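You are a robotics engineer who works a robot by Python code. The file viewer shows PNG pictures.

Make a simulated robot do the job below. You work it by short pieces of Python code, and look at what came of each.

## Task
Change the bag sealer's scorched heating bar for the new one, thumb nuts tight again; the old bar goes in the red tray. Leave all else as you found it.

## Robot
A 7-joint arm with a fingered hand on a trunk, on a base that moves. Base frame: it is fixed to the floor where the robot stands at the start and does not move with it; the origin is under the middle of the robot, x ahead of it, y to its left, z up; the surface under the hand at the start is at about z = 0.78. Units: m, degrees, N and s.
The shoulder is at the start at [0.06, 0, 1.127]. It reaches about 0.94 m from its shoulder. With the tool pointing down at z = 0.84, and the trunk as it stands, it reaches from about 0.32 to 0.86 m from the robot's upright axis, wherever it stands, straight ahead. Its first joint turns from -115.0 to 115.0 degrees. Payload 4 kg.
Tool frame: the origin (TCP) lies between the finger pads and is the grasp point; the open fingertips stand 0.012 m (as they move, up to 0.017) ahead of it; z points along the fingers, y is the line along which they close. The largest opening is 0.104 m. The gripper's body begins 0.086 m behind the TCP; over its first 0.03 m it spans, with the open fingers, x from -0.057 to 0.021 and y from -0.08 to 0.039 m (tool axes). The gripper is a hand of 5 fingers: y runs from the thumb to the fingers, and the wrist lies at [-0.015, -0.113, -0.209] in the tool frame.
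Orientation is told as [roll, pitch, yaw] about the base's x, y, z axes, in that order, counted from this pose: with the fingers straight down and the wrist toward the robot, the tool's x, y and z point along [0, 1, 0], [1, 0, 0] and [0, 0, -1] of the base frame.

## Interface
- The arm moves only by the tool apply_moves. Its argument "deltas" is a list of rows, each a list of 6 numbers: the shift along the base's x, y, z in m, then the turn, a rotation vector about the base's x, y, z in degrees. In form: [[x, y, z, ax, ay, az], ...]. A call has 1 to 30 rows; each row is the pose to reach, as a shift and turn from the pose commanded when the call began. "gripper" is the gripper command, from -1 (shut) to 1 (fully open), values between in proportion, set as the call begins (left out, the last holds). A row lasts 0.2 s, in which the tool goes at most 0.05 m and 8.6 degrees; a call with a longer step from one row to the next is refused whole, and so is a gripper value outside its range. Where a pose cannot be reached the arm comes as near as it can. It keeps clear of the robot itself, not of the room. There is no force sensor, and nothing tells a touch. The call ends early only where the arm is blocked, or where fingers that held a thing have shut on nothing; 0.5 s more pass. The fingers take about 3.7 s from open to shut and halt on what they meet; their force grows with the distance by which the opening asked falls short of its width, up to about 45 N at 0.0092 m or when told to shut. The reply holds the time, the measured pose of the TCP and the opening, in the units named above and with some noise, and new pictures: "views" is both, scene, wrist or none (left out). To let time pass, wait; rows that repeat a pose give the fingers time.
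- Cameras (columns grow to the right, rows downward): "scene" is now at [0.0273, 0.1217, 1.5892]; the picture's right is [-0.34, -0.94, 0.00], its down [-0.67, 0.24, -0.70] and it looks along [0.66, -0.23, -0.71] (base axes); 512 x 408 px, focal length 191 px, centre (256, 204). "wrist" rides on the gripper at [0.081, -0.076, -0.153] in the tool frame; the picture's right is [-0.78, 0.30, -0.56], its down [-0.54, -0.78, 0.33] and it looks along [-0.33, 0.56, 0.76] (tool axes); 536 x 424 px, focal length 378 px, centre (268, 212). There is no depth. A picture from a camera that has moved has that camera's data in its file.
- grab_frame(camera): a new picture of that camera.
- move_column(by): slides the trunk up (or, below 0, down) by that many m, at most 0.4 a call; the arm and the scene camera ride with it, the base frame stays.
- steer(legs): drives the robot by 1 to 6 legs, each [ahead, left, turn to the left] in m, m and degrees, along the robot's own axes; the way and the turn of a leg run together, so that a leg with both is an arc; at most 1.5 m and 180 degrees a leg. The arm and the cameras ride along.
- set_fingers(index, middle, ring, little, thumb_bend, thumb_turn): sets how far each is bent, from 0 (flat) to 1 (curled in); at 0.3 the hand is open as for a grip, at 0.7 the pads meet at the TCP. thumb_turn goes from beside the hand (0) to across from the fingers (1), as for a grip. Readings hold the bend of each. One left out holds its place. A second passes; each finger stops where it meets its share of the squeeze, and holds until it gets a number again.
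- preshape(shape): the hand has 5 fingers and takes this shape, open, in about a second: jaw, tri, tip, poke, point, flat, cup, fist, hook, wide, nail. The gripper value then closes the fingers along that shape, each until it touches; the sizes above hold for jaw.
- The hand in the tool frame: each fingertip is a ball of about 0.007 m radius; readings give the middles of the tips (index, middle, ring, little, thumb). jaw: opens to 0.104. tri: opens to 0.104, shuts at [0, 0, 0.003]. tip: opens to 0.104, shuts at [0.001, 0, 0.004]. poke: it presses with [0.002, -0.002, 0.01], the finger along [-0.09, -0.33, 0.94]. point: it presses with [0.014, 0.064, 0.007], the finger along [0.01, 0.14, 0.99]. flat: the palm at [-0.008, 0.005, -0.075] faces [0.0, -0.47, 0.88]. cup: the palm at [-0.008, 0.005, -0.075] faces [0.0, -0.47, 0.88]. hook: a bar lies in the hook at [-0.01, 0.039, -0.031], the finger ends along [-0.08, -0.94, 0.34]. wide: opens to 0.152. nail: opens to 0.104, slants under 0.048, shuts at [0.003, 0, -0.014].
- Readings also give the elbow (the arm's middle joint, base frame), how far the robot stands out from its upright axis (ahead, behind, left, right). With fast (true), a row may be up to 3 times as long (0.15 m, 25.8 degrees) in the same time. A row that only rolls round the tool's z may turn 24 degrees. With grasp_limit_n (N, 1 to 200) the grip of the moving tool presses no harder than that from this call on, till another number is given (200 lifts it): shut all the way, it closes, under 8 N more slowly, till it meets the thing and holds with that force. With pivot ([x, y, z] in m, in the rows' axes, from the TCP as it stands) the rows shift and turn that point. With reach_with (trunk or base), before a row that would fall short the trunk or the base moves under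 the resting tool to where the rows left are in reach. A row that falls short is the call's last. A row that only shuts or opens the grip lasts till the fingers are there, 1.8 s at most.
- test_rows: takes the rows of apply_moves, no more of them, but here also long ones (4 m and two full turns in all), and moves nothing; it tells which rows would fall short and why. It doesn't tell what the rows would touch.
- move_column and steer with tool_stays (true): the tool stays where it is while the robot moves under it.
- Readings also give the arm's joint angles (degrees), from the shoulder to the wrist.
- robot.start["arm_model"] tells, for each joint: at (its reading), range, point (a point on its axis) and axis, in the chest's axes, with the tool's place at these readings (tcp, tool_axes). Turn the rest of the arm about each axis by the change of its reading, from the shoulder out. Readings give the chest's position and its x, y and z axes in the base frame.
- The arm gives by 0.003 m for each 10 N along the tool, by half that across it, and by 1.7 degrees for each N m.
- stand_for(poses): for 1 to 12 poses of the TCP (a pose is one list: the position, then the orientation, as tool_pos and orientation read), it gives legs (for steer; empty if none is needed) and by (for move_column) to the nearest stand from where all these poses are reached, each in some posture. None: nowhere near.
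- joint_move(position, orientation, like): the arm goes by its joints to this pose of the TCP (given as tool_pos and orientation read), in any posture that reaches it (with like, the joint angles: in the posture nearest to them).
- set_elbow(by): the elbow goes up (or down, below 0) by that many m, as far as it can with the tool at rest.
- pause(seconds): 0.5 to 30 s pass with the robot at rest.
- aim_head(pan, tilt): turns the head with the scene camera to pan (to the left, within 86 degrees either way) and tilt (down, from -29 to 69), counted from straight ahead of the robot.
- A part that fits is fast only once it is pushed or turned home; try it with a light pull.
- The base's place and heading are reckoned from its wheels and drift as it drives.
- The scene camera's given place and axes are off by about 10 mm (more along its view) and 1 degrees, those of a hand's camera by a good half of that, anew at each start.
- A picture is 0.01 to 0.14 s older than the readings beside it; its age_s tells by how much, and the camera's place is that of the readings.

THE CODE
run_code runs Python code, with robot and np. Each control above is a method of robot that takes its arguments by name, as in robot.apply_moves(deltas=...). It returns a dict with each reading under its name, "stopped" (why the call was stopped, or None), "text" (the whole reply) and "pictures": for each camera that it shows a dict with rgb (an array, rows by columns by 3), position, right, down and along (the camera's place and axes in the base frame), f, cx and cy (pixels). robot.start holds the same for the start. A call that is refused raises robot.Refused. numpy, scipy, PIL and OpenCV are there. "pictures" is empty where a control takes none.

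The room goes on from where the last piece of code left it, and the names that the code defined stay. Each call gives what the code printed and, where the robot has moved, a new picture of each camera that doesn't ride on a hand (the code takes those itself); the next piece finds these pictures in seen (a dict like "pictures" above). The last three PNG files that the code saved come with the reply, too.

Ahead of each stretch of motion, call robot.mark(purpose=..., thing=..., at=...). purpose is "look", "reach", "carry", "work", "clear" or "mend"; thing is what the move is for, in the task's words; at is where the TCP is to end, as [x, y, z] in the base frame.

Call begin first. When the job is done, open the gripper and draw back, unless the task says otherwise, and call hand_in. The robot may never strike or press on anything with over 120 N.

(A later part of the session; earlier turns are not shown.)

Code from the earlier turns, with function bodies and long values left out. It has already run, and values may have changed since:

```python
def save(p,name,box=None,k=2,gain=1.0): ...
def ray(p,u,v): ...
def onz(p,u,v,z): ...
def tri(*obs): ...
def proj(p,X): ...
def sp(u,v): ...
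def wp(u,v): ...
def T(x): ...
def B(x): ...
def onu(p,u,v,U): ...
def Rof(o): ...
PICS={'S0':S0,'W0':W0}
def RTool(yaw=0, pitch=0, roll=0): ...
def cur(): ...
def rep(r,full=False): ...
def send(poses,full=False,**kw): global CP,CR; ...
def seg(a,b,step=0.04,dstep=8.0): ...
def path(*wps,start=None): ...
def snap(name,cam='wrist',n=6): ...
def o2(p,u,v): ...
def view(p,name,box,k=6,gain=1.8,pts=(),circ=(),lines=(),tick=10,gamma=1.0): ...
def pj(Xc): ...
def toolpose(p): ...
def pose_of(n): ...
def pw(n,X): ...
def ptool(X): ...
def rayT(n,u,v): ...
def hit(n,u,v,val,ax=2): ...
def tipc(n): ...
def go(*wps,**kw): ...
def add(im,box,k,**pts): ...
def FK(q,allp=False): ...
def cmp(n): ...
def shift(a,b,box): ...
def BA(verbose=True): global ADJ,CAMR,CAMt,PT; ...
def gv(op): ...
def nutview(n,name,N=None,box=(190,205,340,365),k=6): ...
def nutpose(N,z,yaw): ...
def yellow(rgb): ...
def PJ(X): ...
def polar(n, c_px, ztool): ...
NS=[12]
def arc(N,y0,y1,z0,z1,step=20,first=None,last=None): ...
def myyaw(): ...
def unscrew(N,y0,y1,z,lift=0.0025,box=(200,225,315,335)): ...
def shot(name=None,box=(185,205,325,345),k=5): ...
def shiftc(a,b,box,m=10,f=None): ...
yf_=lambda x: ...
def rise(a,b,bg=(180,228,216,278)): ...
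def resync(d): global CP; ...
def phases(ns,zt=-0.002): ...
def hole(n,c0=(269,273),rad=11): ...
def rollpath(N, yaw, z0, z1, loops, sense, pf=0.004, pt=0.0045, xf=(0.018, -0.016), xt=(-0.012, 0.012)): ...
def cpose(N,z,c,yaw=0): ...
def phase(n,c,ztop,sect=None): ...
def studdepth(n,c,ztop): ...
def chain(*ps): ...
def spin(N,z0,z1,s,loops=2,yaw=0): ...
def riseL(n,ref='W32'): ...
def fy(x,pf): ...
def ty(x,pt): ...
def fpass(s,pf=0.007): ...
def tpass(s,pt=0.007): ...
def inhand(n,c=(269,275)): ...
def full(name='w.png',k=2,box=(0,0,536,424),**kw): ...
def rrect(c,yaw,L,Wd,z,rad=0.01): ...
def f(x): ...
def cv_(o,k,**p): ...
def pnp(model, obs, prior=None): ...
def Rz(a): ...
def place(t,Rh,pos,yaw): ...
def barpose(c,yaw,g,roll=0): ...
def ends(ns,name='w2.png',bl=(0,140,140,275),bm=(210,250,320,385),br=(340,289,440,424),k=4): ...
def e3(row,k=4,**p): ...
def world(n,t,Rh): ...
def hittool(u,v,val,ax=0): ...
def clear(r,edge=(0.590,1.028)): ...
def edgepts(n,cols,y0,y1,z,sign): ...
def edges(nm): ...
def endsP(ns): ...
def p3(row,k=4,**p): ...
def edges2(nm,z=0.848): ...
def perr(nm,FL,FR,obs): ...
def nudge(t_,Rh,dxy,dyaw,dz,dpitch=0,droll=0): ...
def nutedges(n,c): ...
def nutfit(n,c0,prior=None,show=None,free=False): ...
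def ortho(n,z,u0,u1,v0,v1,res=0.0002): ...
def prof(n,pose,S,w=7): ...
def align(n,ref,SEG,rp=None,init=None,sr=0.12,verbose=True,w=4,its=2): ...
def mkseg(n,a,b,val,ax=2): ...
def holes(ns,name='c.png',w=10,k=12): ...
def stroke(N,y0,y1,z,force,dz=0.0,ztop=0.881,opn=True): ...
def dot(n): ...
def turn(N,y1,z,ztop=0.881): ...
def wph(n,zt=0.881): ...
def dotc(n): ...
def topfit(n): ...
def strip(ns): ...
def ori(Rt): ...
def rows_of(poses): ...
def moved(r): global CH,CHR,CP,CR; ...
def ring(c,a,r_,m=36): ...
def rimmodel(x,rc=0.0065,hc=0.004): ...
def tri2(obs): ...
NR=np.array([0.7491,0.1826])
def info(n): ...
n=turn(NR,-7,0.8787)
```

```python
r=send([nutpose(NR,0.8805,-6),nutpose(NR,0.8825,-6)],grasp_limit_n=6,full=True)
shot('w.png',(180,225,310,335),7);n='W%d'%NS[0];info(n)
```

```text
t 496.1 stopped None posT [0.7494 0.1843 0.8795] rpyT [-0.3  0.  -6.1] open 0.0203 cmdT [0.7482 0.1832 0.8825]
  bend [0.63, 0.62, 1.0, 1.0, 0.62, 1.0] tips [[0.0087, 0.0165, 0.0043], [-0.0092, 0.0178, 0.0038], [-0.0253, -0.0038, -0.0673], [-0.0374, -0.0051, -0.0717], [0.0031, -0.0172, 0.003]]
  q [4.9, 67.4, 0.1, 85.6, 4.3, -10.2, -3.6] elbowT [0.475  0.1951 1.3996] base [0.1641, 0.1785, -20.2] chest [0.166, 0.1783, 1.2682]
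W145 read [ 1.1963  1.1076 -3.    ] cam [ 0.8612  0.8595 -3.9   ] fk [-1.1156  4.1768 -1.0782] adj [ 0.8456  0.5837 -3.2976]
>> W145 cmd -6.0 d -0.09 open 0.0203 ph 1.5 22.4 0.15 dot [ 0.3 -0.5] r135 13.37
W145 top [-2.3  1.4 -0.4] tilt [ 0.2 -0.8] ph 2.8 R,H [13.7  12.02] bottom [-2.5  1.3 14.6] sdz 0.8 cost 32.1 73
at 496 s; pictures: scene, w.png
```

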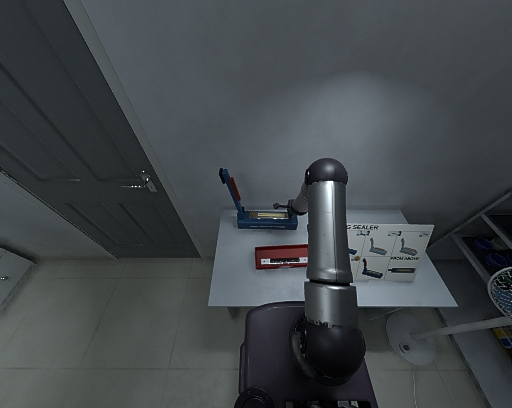

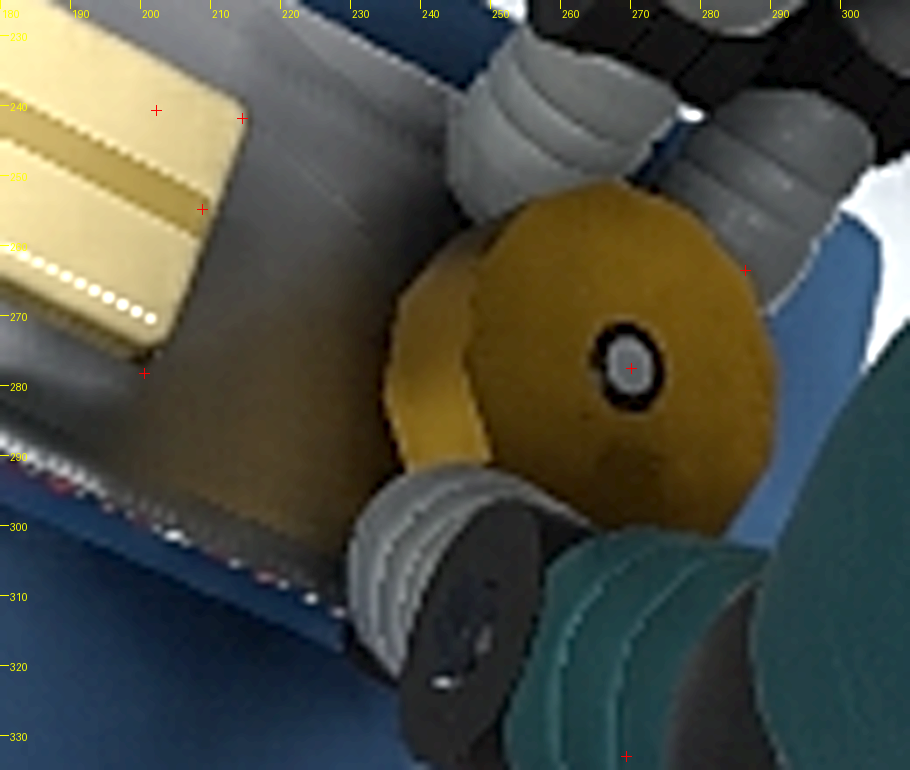

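```python
print(hit('W129',313.3,144,0.881),hit('W130',315.8,62.5,0.881))
NL=np.array([0.7570,0.3922])
robot.mark(purpose='reach',thing='left thumb nut',at=list(B([*NL,0.8787])))
r=send([nutpose(NR,0.8815,-6)],gripper=gv(0.040))
shot();info('W146')
pe,Re=nutpose(NL,0.897,28)
ps=path((np.r_[NR,0.897],RTool(-5),0.009),((0.749,0.21,0.908),RTool(0),0.03),((0.755,0.365,0.908),RTool(24),0.04),(pe+[0,-0.004,0.005],Re,0.024),(pe,Re,0.01))
r=send(ps,full=True)
n=full();h=hole(n,pw(n,[*NL,0.881]));print(h,hit(n,*h,0.881))
```

```text
[0.7574 0.3915 0.881 ] [0.7564 0.3921 0.881 ]
t 497.8 stopped None posT [0.7487 0.183  0.8815] rpyT [-0.3  0.  -6.1] open 0.0405 cmdT [0.7482 0.1832 0.8815]
W146 read [ 0.5047 -0.2083  0.    ] cam [-0.1472  1.8759 -1.5   ] fk [-0.9447  2.1358  0.7287] adj [ 0.1347  0.3327 -0.4773]
>> W146 cmd -6.0 d -0.11 open 0.0405 ph 2.0 21.9 0.1 dot [-0.06 -0.31] r135 13.74
W146 top [-0.4  0.4 -0.2] tilt [-0.2 -0.4] ph 1.3 R,H [13.7 12. ] bottom [-0.5  0.5 14.8] sdz 0.6 cost 32.9 81
t 500.7 stopped None posT [0.7569 0.391  0.897 ] rpyT [-0.2 -0.1 28. ] open 0.0405 cmdT [0.7559 0.3922 0.897 ]
  bend [0.54, 0.54, 0.95, 0.96, 0.55, 1.0] tips [[0.0095, 0.0272, 0.0035], [-0.0083, 0.0273, 0.0032], [-0.0248, -0.0066, -0.0544], [-0.0357, -0.0093, -0.0615], [0.0004, -0.0282, 0.0036]]
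  q [-0.6, 69.5, 16.2, 78.5, -11.6, -1.5, -14.8] elbowT [0.4803 0.229  1.3916] base [0.1641, 0.1785, -20.2] chest [0.1666, 0.1793, 1.268]
W147 read [ 1.0488 -1.2083  0.    ] cam [-1.582 -1.777 -0.6  ] fk [-1.949   0.3163  0.2554] adj [ 0.0363 -1.7177 -0.0378]
[248.794  278.3444] [0.7578 0.3925 0.881 ]
at 501 s; pictures: scene, w.png
```

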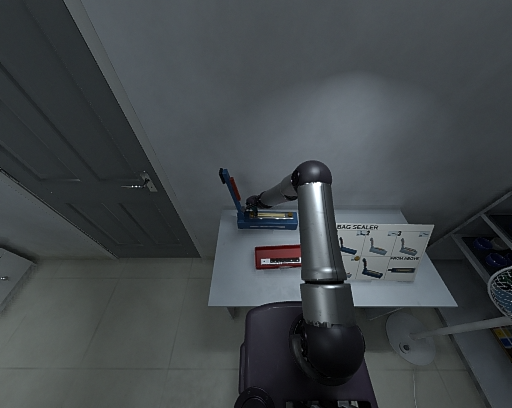

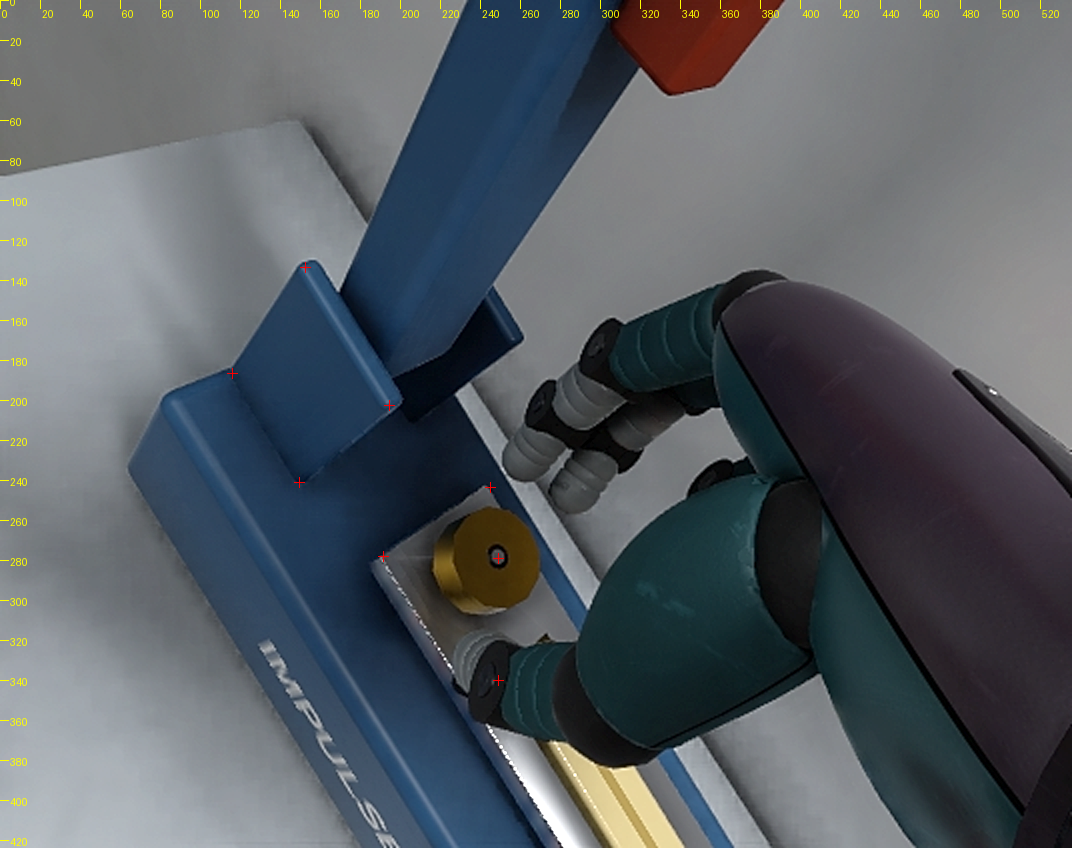

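```python
NL=np.array([0.7576,0.3929])
r=send([nutpose(NL,z,28) for z in (0.890,0.883,0.8787)],gripper=gv(0.032))
shot();info('W148')
robot.mark(purpose='work',thing='left thumb nut',at=list(B([*NL,0.8787])))
r=send([nutpose(NL,0.8787,28)],gripper=gv(0.012),grasp_limit_n=24)
shot();info('W149')
n=turn(NL,4,0.8787);info(n)
strip(['W28','W146','W148','W149','W150'])
```

```text
t 501.9 stopped None posT [0.7572 0.3912 0.8794] rpyT [-0.2 -0.1 28. ] open 0.0339 cmdT [0.7565 0.3929 0.8787]
W148 read [ 0.6965 -1.7118  0.7   ] cam [-1.0371 -2.6988  0.1   ] fk [-2.0633 -0.6692  0.8574] adj [ 0.0737 -2.4676  0.6303]
>> W148 cmd 28.0 d -0.03 open 0.0339 ph 24.8 3.2 0.11 dot [ 0.01 -0.32] r135 13.56
W148 top [ 1.7  1.1 -3.2] tilt [-0.3  0.2] ph 22.4 R,H [13.7  11.99] bottom [ 1.8  1.2 11.8] sdz 0.6 cost 71.6 90
t 503.2 stopped None posT [0.7564 0.3909 0.8791] rpyT [-0.2  0.  28.1] open 0.0221 cmdT [0.7565 0.3929 0.8787]
W149 read [-0.0553 -1.9854  0.4   ] cam [-1.1826 -2.0068 -1.8   ] fk [-1.8544 -0.8647  1.0936] adj [-0.5172 -2.194  -0.5833]
>> W149 cmd 28.0 d 0.06 open 0.0221 ph 25.9 2.2 0.09 dot [0.22 0.03] r135 13.43
W149 top [ 1.4  2.2 -2.9] tilt [-0.9 -0.7] ph 21.8 R,H [13.7  12.02] bottom [ 1.2  2.4 12.1] sdz 0.6 cost 72.3 81
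t 504.4 stopped None posT [0.7556 0.3921 0.8777] rpyT [ 0.1 -0.1  4.5] open 0.0206 cmdT [0.7566 0.3933 0.8787]
  bend [0.63, 0.63, 1.0, 1.0, 0.62, 1.0] tips [[0.0099, 0.0171, 0.0031], [-0.0097, 0.0171, 0.0022], [-0.0256, -0.0033, -0.0648], [-0.0372, -0.0062, -0.0707], [-0.0053, -0.0144, 0.0022]]
  q [-23.2, 70.6, -10.1, 78.9, 14.3, -5.1, 3.7] elbowT [0.4553 0.3511 1.3845] base [0.164, 0.1786, -20.2] chest [0.1655, 0.1788, 1.2695]
W150 read [-0.9952 -1.2636 -1.    ] cam [-2.8777 -1.8537 -0.7   ] fk [-2.8607  0.5047 -0.2034] adj [-1.5058 -1.0577 -0.8651]
  after [269.9 273.3] {'tool': 7.1, 'world': 27.3, 'amp': 0.08, 'n': 282.0, 'r': 13.56} [ 0.3 -0.4]
>> W150 cmd 4.0 d 0.43 open 0.0206 ph 7.1 27.3 0.08 dot [ 0.3 -0.4] r135 13.46
W150 top [-0.2  2.4 -2.2] tilt [ 0.5 -7.9] ph 12.2 R,H [13.7  12.06] bottom [-2.3  2.3 12.7] sdz 0.6 cost 32.8 74
W28 -12.2 [13.73, 13.83, 13.81, 13.76, 13.55, 13.6, 13.67] 29.3 [ 0.07 -0.38]
W146 -6.1 [13.74, 13.8, 13.87, 13.72, 13.63, 13.59, 13.59] 21.9 [-0.06 -0.31]
W148 28.0 [13.67, 13.69, 13.66, 13.52, 13.49, 13.56, 13.67] 3.2 [ 0.01 -0.32]
W149 28.1 [13.54, 13.49, 13.47, 13.39, 13.42, 13.39, 13.54] 2.2 [0.22 0.03]
W150 4.4 [13.49, 13.5, 13.45, 13.5, 13.42, 13.39, 13.45] 27.3 [ 0.3 -0.4]
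at 504 s; pictures: scene, w.png, c.png
```

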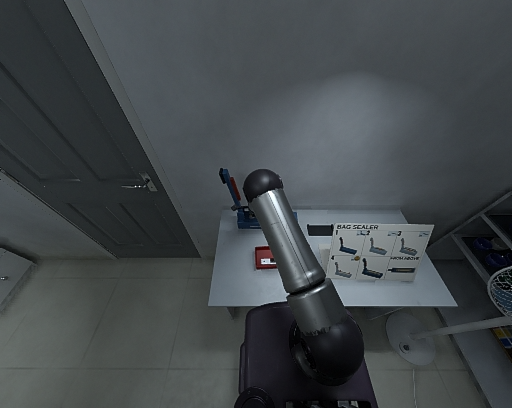

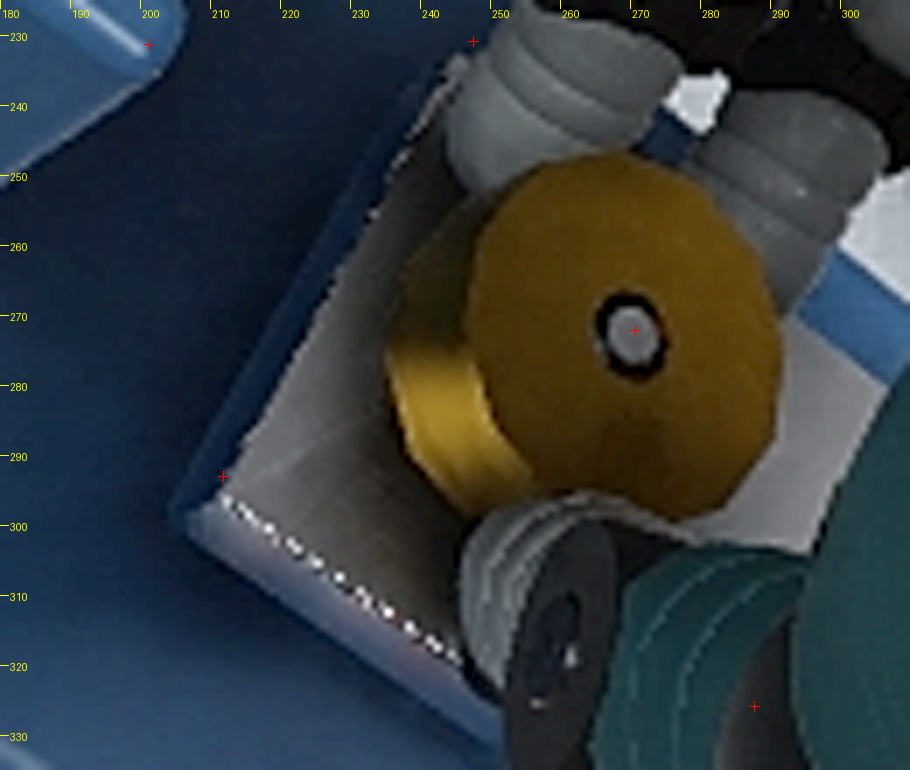

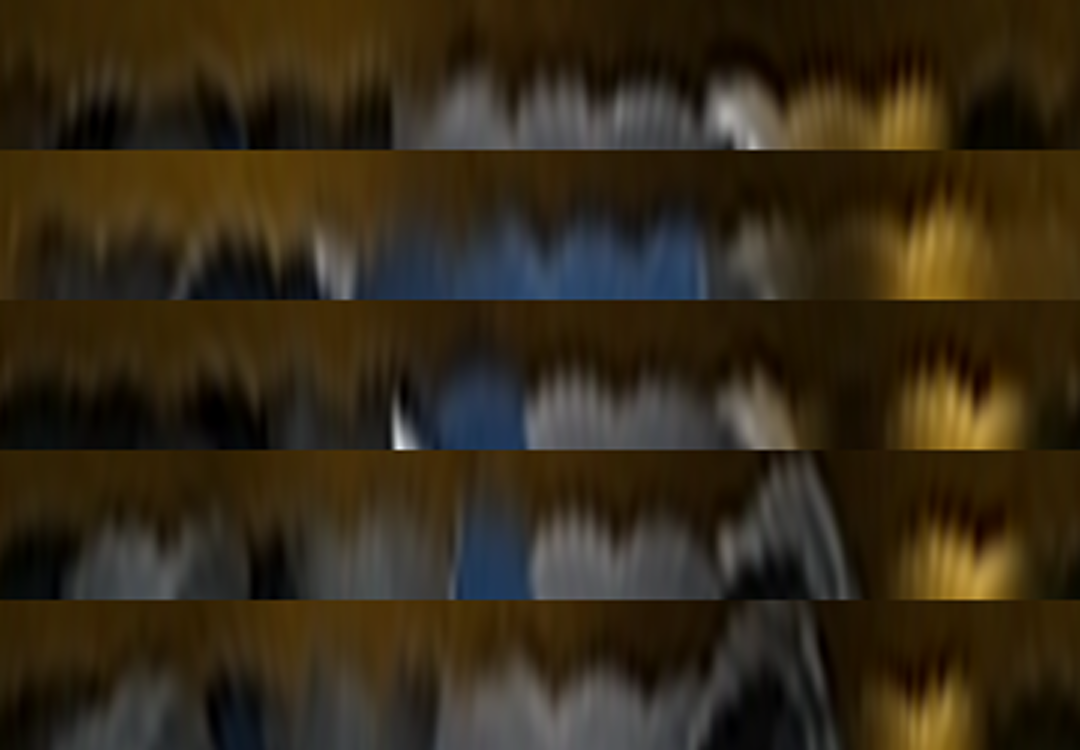

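```python
r=send([nutpose(NL,0.8805,5),nutpose(NL,0.8825,5)],grasp_limit_n=6,full=True)
shot('w.png',(180,225,310,335),7);n='W%d'%NS[0];info(n)
```

```text
t 505.5 stopped None posT [0.7559 0.3909 0.8808] rpyT [0.  0.1 5.1] open 0.0226 cmdT [0.7566 0.3933 0.8825]
  bend [0.61, 0.62, 1.0, 1.0, 0.62, 1.0] tips [[0.0092, 0.0186, 0.0039], [-0.0087, 0.0182, 0.0041], [-0.0256, -0.0033, -0.0648], [-0.0372, -0.0062, -0.0707], [0.0032, -0.0171, 0.0025]]
  q [-22.7, 70.1, -9.6, 79.0, 13.7, -4.8, 3.2] elbowT [0.456  0.3507 1.3869] base [0.1641, 0.1785, -20.2] chest [0.1667, 0.1789, 1.2675]
W151 read [-0.6714 -2.4074 -1.7   ] cam [-0.8043 -1.6153 -2.1   ] fk [-2.1024  0.2633 -0.5229] adj [-0.8531 -1.9497 -1.992 ]
>> W151 cmd 5.0 d 0.03 open 0.0226 ph 13.1 22.0 0.06 dot [ 0.19 -0.02] r135 13.57
W151 top [ 1.3  1.8 -1.2] tilt [ 0.8 -4.5] ph 16.0 R,H [13.7  12.02] bottom [ 0.1  1.5 13.8] sdz 0.7 cost 60.5 75
at 505 s; pictures: scene, w.png
```

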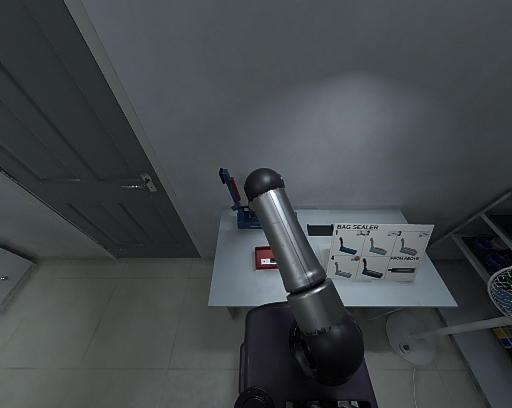

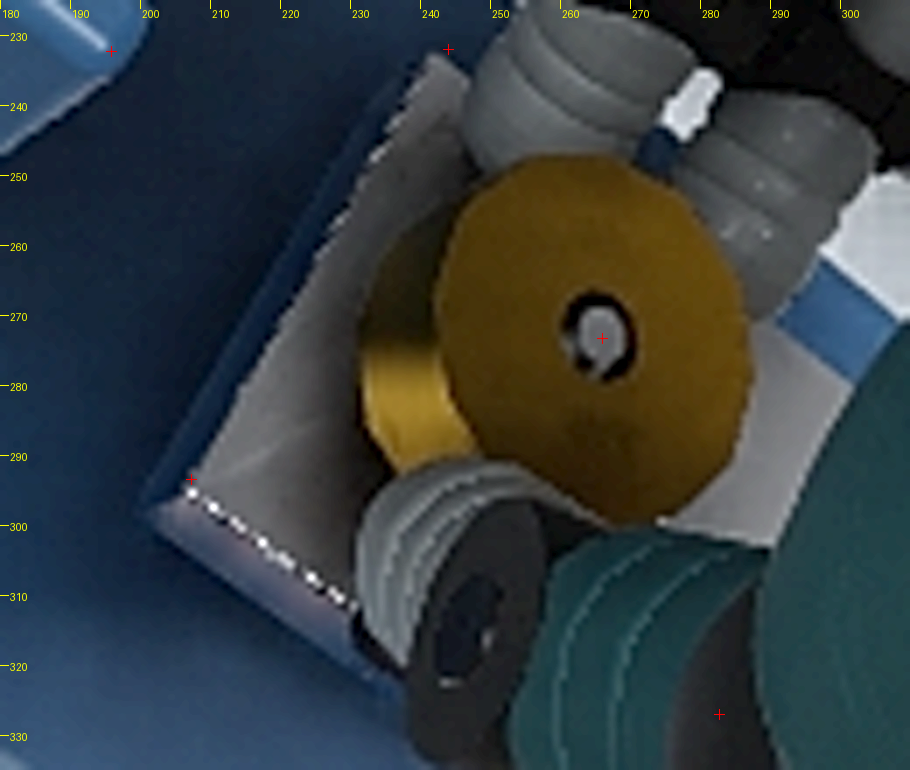

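```python
pe=np.array([0.56,0.27,1.0])
robot.mark(purpose='clear',thing='bag sealer',at=list(B(pe)))
r=send([nutpose(NL,0.882,5)],gripper=gv(0.042))
ps=path((np.r_[NL[0]-0.001,NL[1],0.90],RTool(5),0.01),((0.742,0.385,0.928),RTool(5),0.02),((0.68,0.345,0.97),RTool(4),0.035),(pe,RTool(0),0.045))
r=send(ps,gripper=1,grasp_limit_n=200,full=True);clear(r)
n=full(None);save(PICS[n],'w.png',None,2,1.6)
p=snap('S25','scene',8);save(p,'s.png',(150,150,450,330),4,1.3)
print([k for k in PICS if k.startswith('S')])
save(robot.start['pictures']['scene'],'s0.png',None,2,1.3)
```

```text
t 507.1 stopped None posT [0.7571 0.3917 0.881 ] rpyT [0. 0. 5.] open 0.0424 cmdT [0.7566 0.3933 0.882 ]
t 510.0 stopped None posT [0.5594 0.2704 0.9992] rpyT [ 0.  -0.3  0.2] open 0.0975 cmdT [0.56 0.27 1.  ]
  bend [0.3, 0.3, 0.95, 0.96, 0.35, 0.97] tips [[0.0083, 0.0596, 0.0031], [-0.0079, 0.0601, 0.0038], [-0.0245, -0.007, -0.0555], [-0.0363, -0.0079, -0.0628], [-0.0002, -0.0601, 0.0004]]
  q [-9.9, 36.9, -4.3, 129.5, 4.0, -23.5, 2.6] elbowT [0.3578 0.2571 1.5479] base [0.1641, 0.1785, -20.2] chest [0.1646, 0.1785, 1.2682]
elbow [0.3598 0.2597 1.5484] wrist [0.4439 0.2534 1.2086] forearm axis to card edge 0.3141
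W152 read [-0.5609  0.4495 -0.8   ] cam [-2.4334 -1.0925 -1.4   ] fk [-2.4721  1.8174 -0.8769] adj [-0.9356 -0.214  -0.8755]
['S0', 'S1', 'S2', 'S4', 'S26', 'S27', 'S28', 'S29', 'S58', 'S69', 'S20', 'S21', 'S22', 'S23', 'S24', 'S25']
at 510 s; pictures: scene, w.png, s.png, s0.png
```

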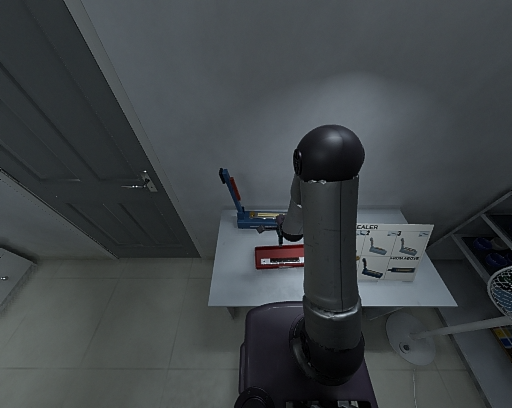

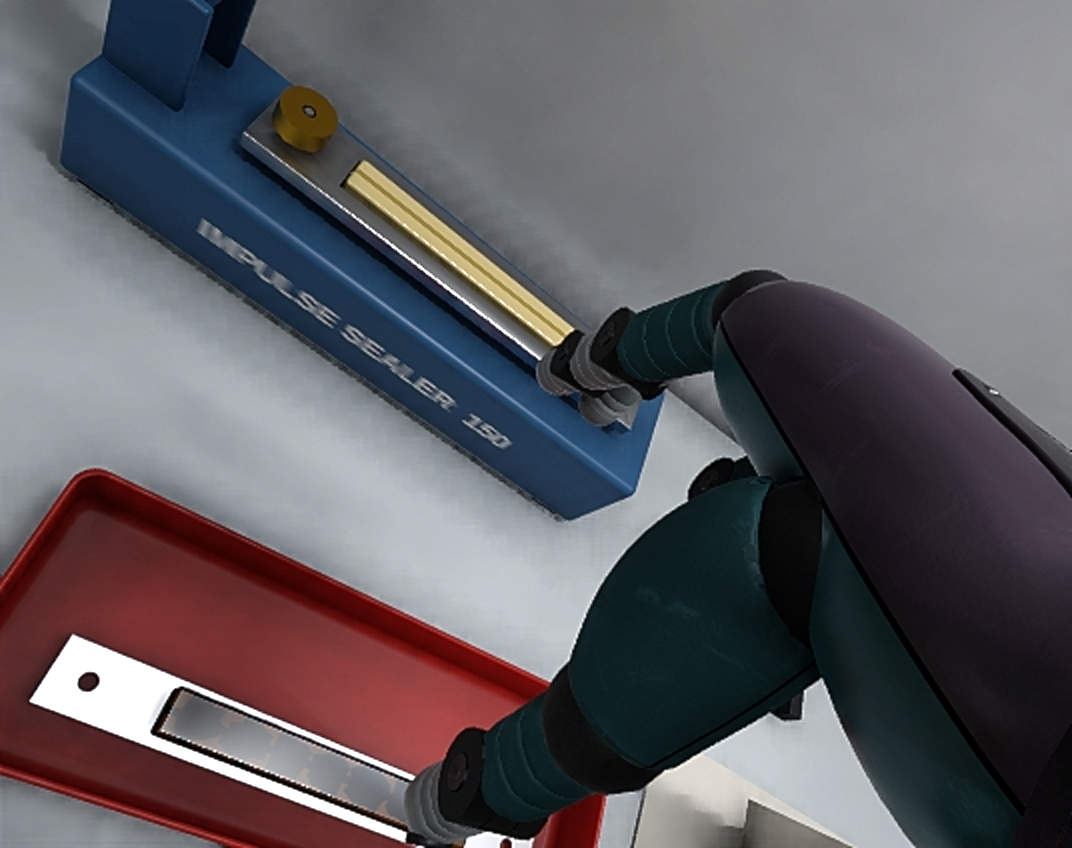

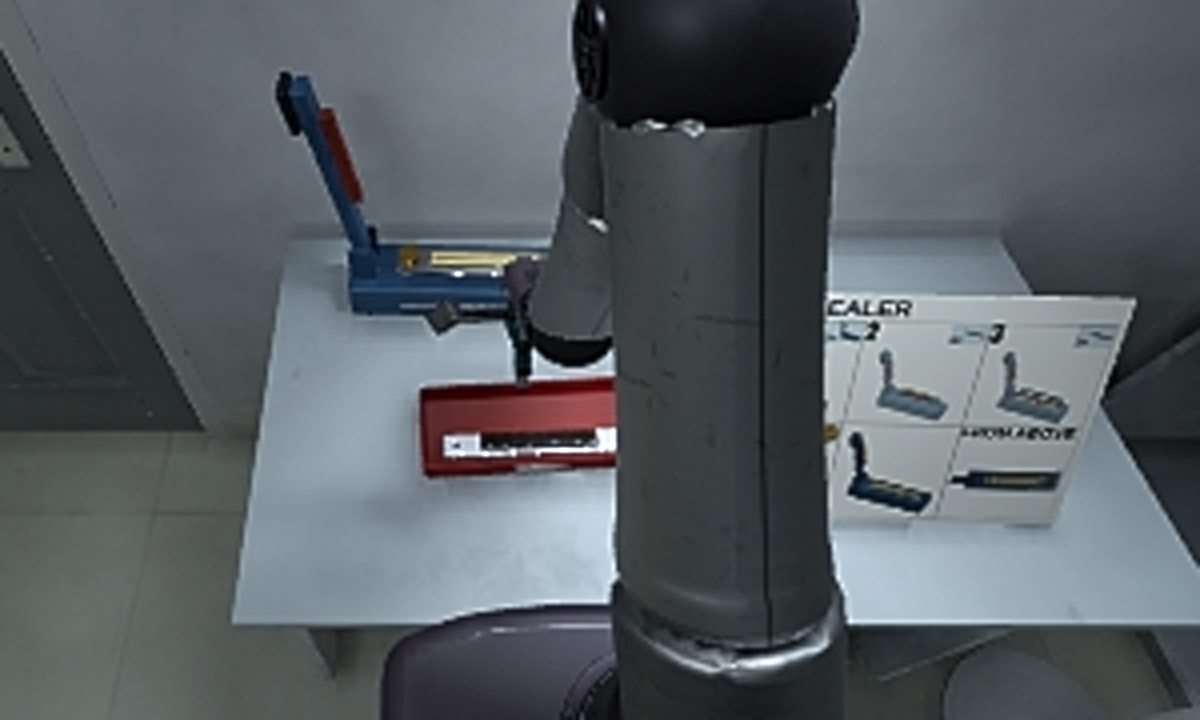

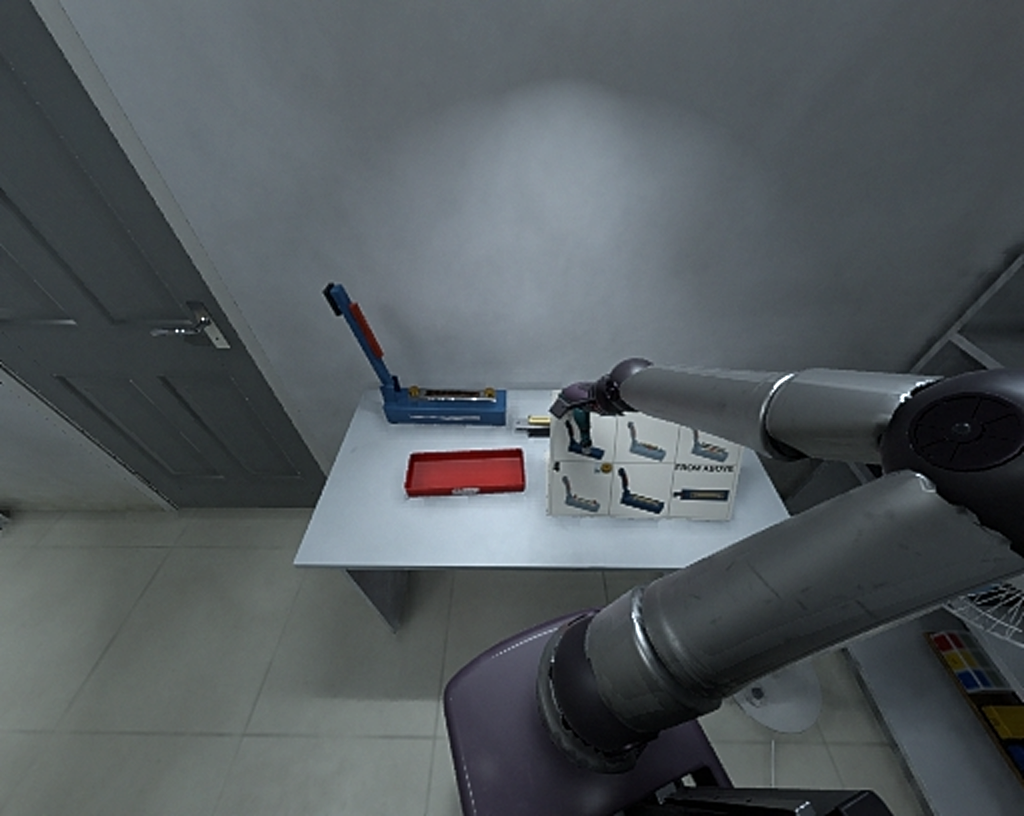

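Request:
hand_in()

```text
Handed in.
```

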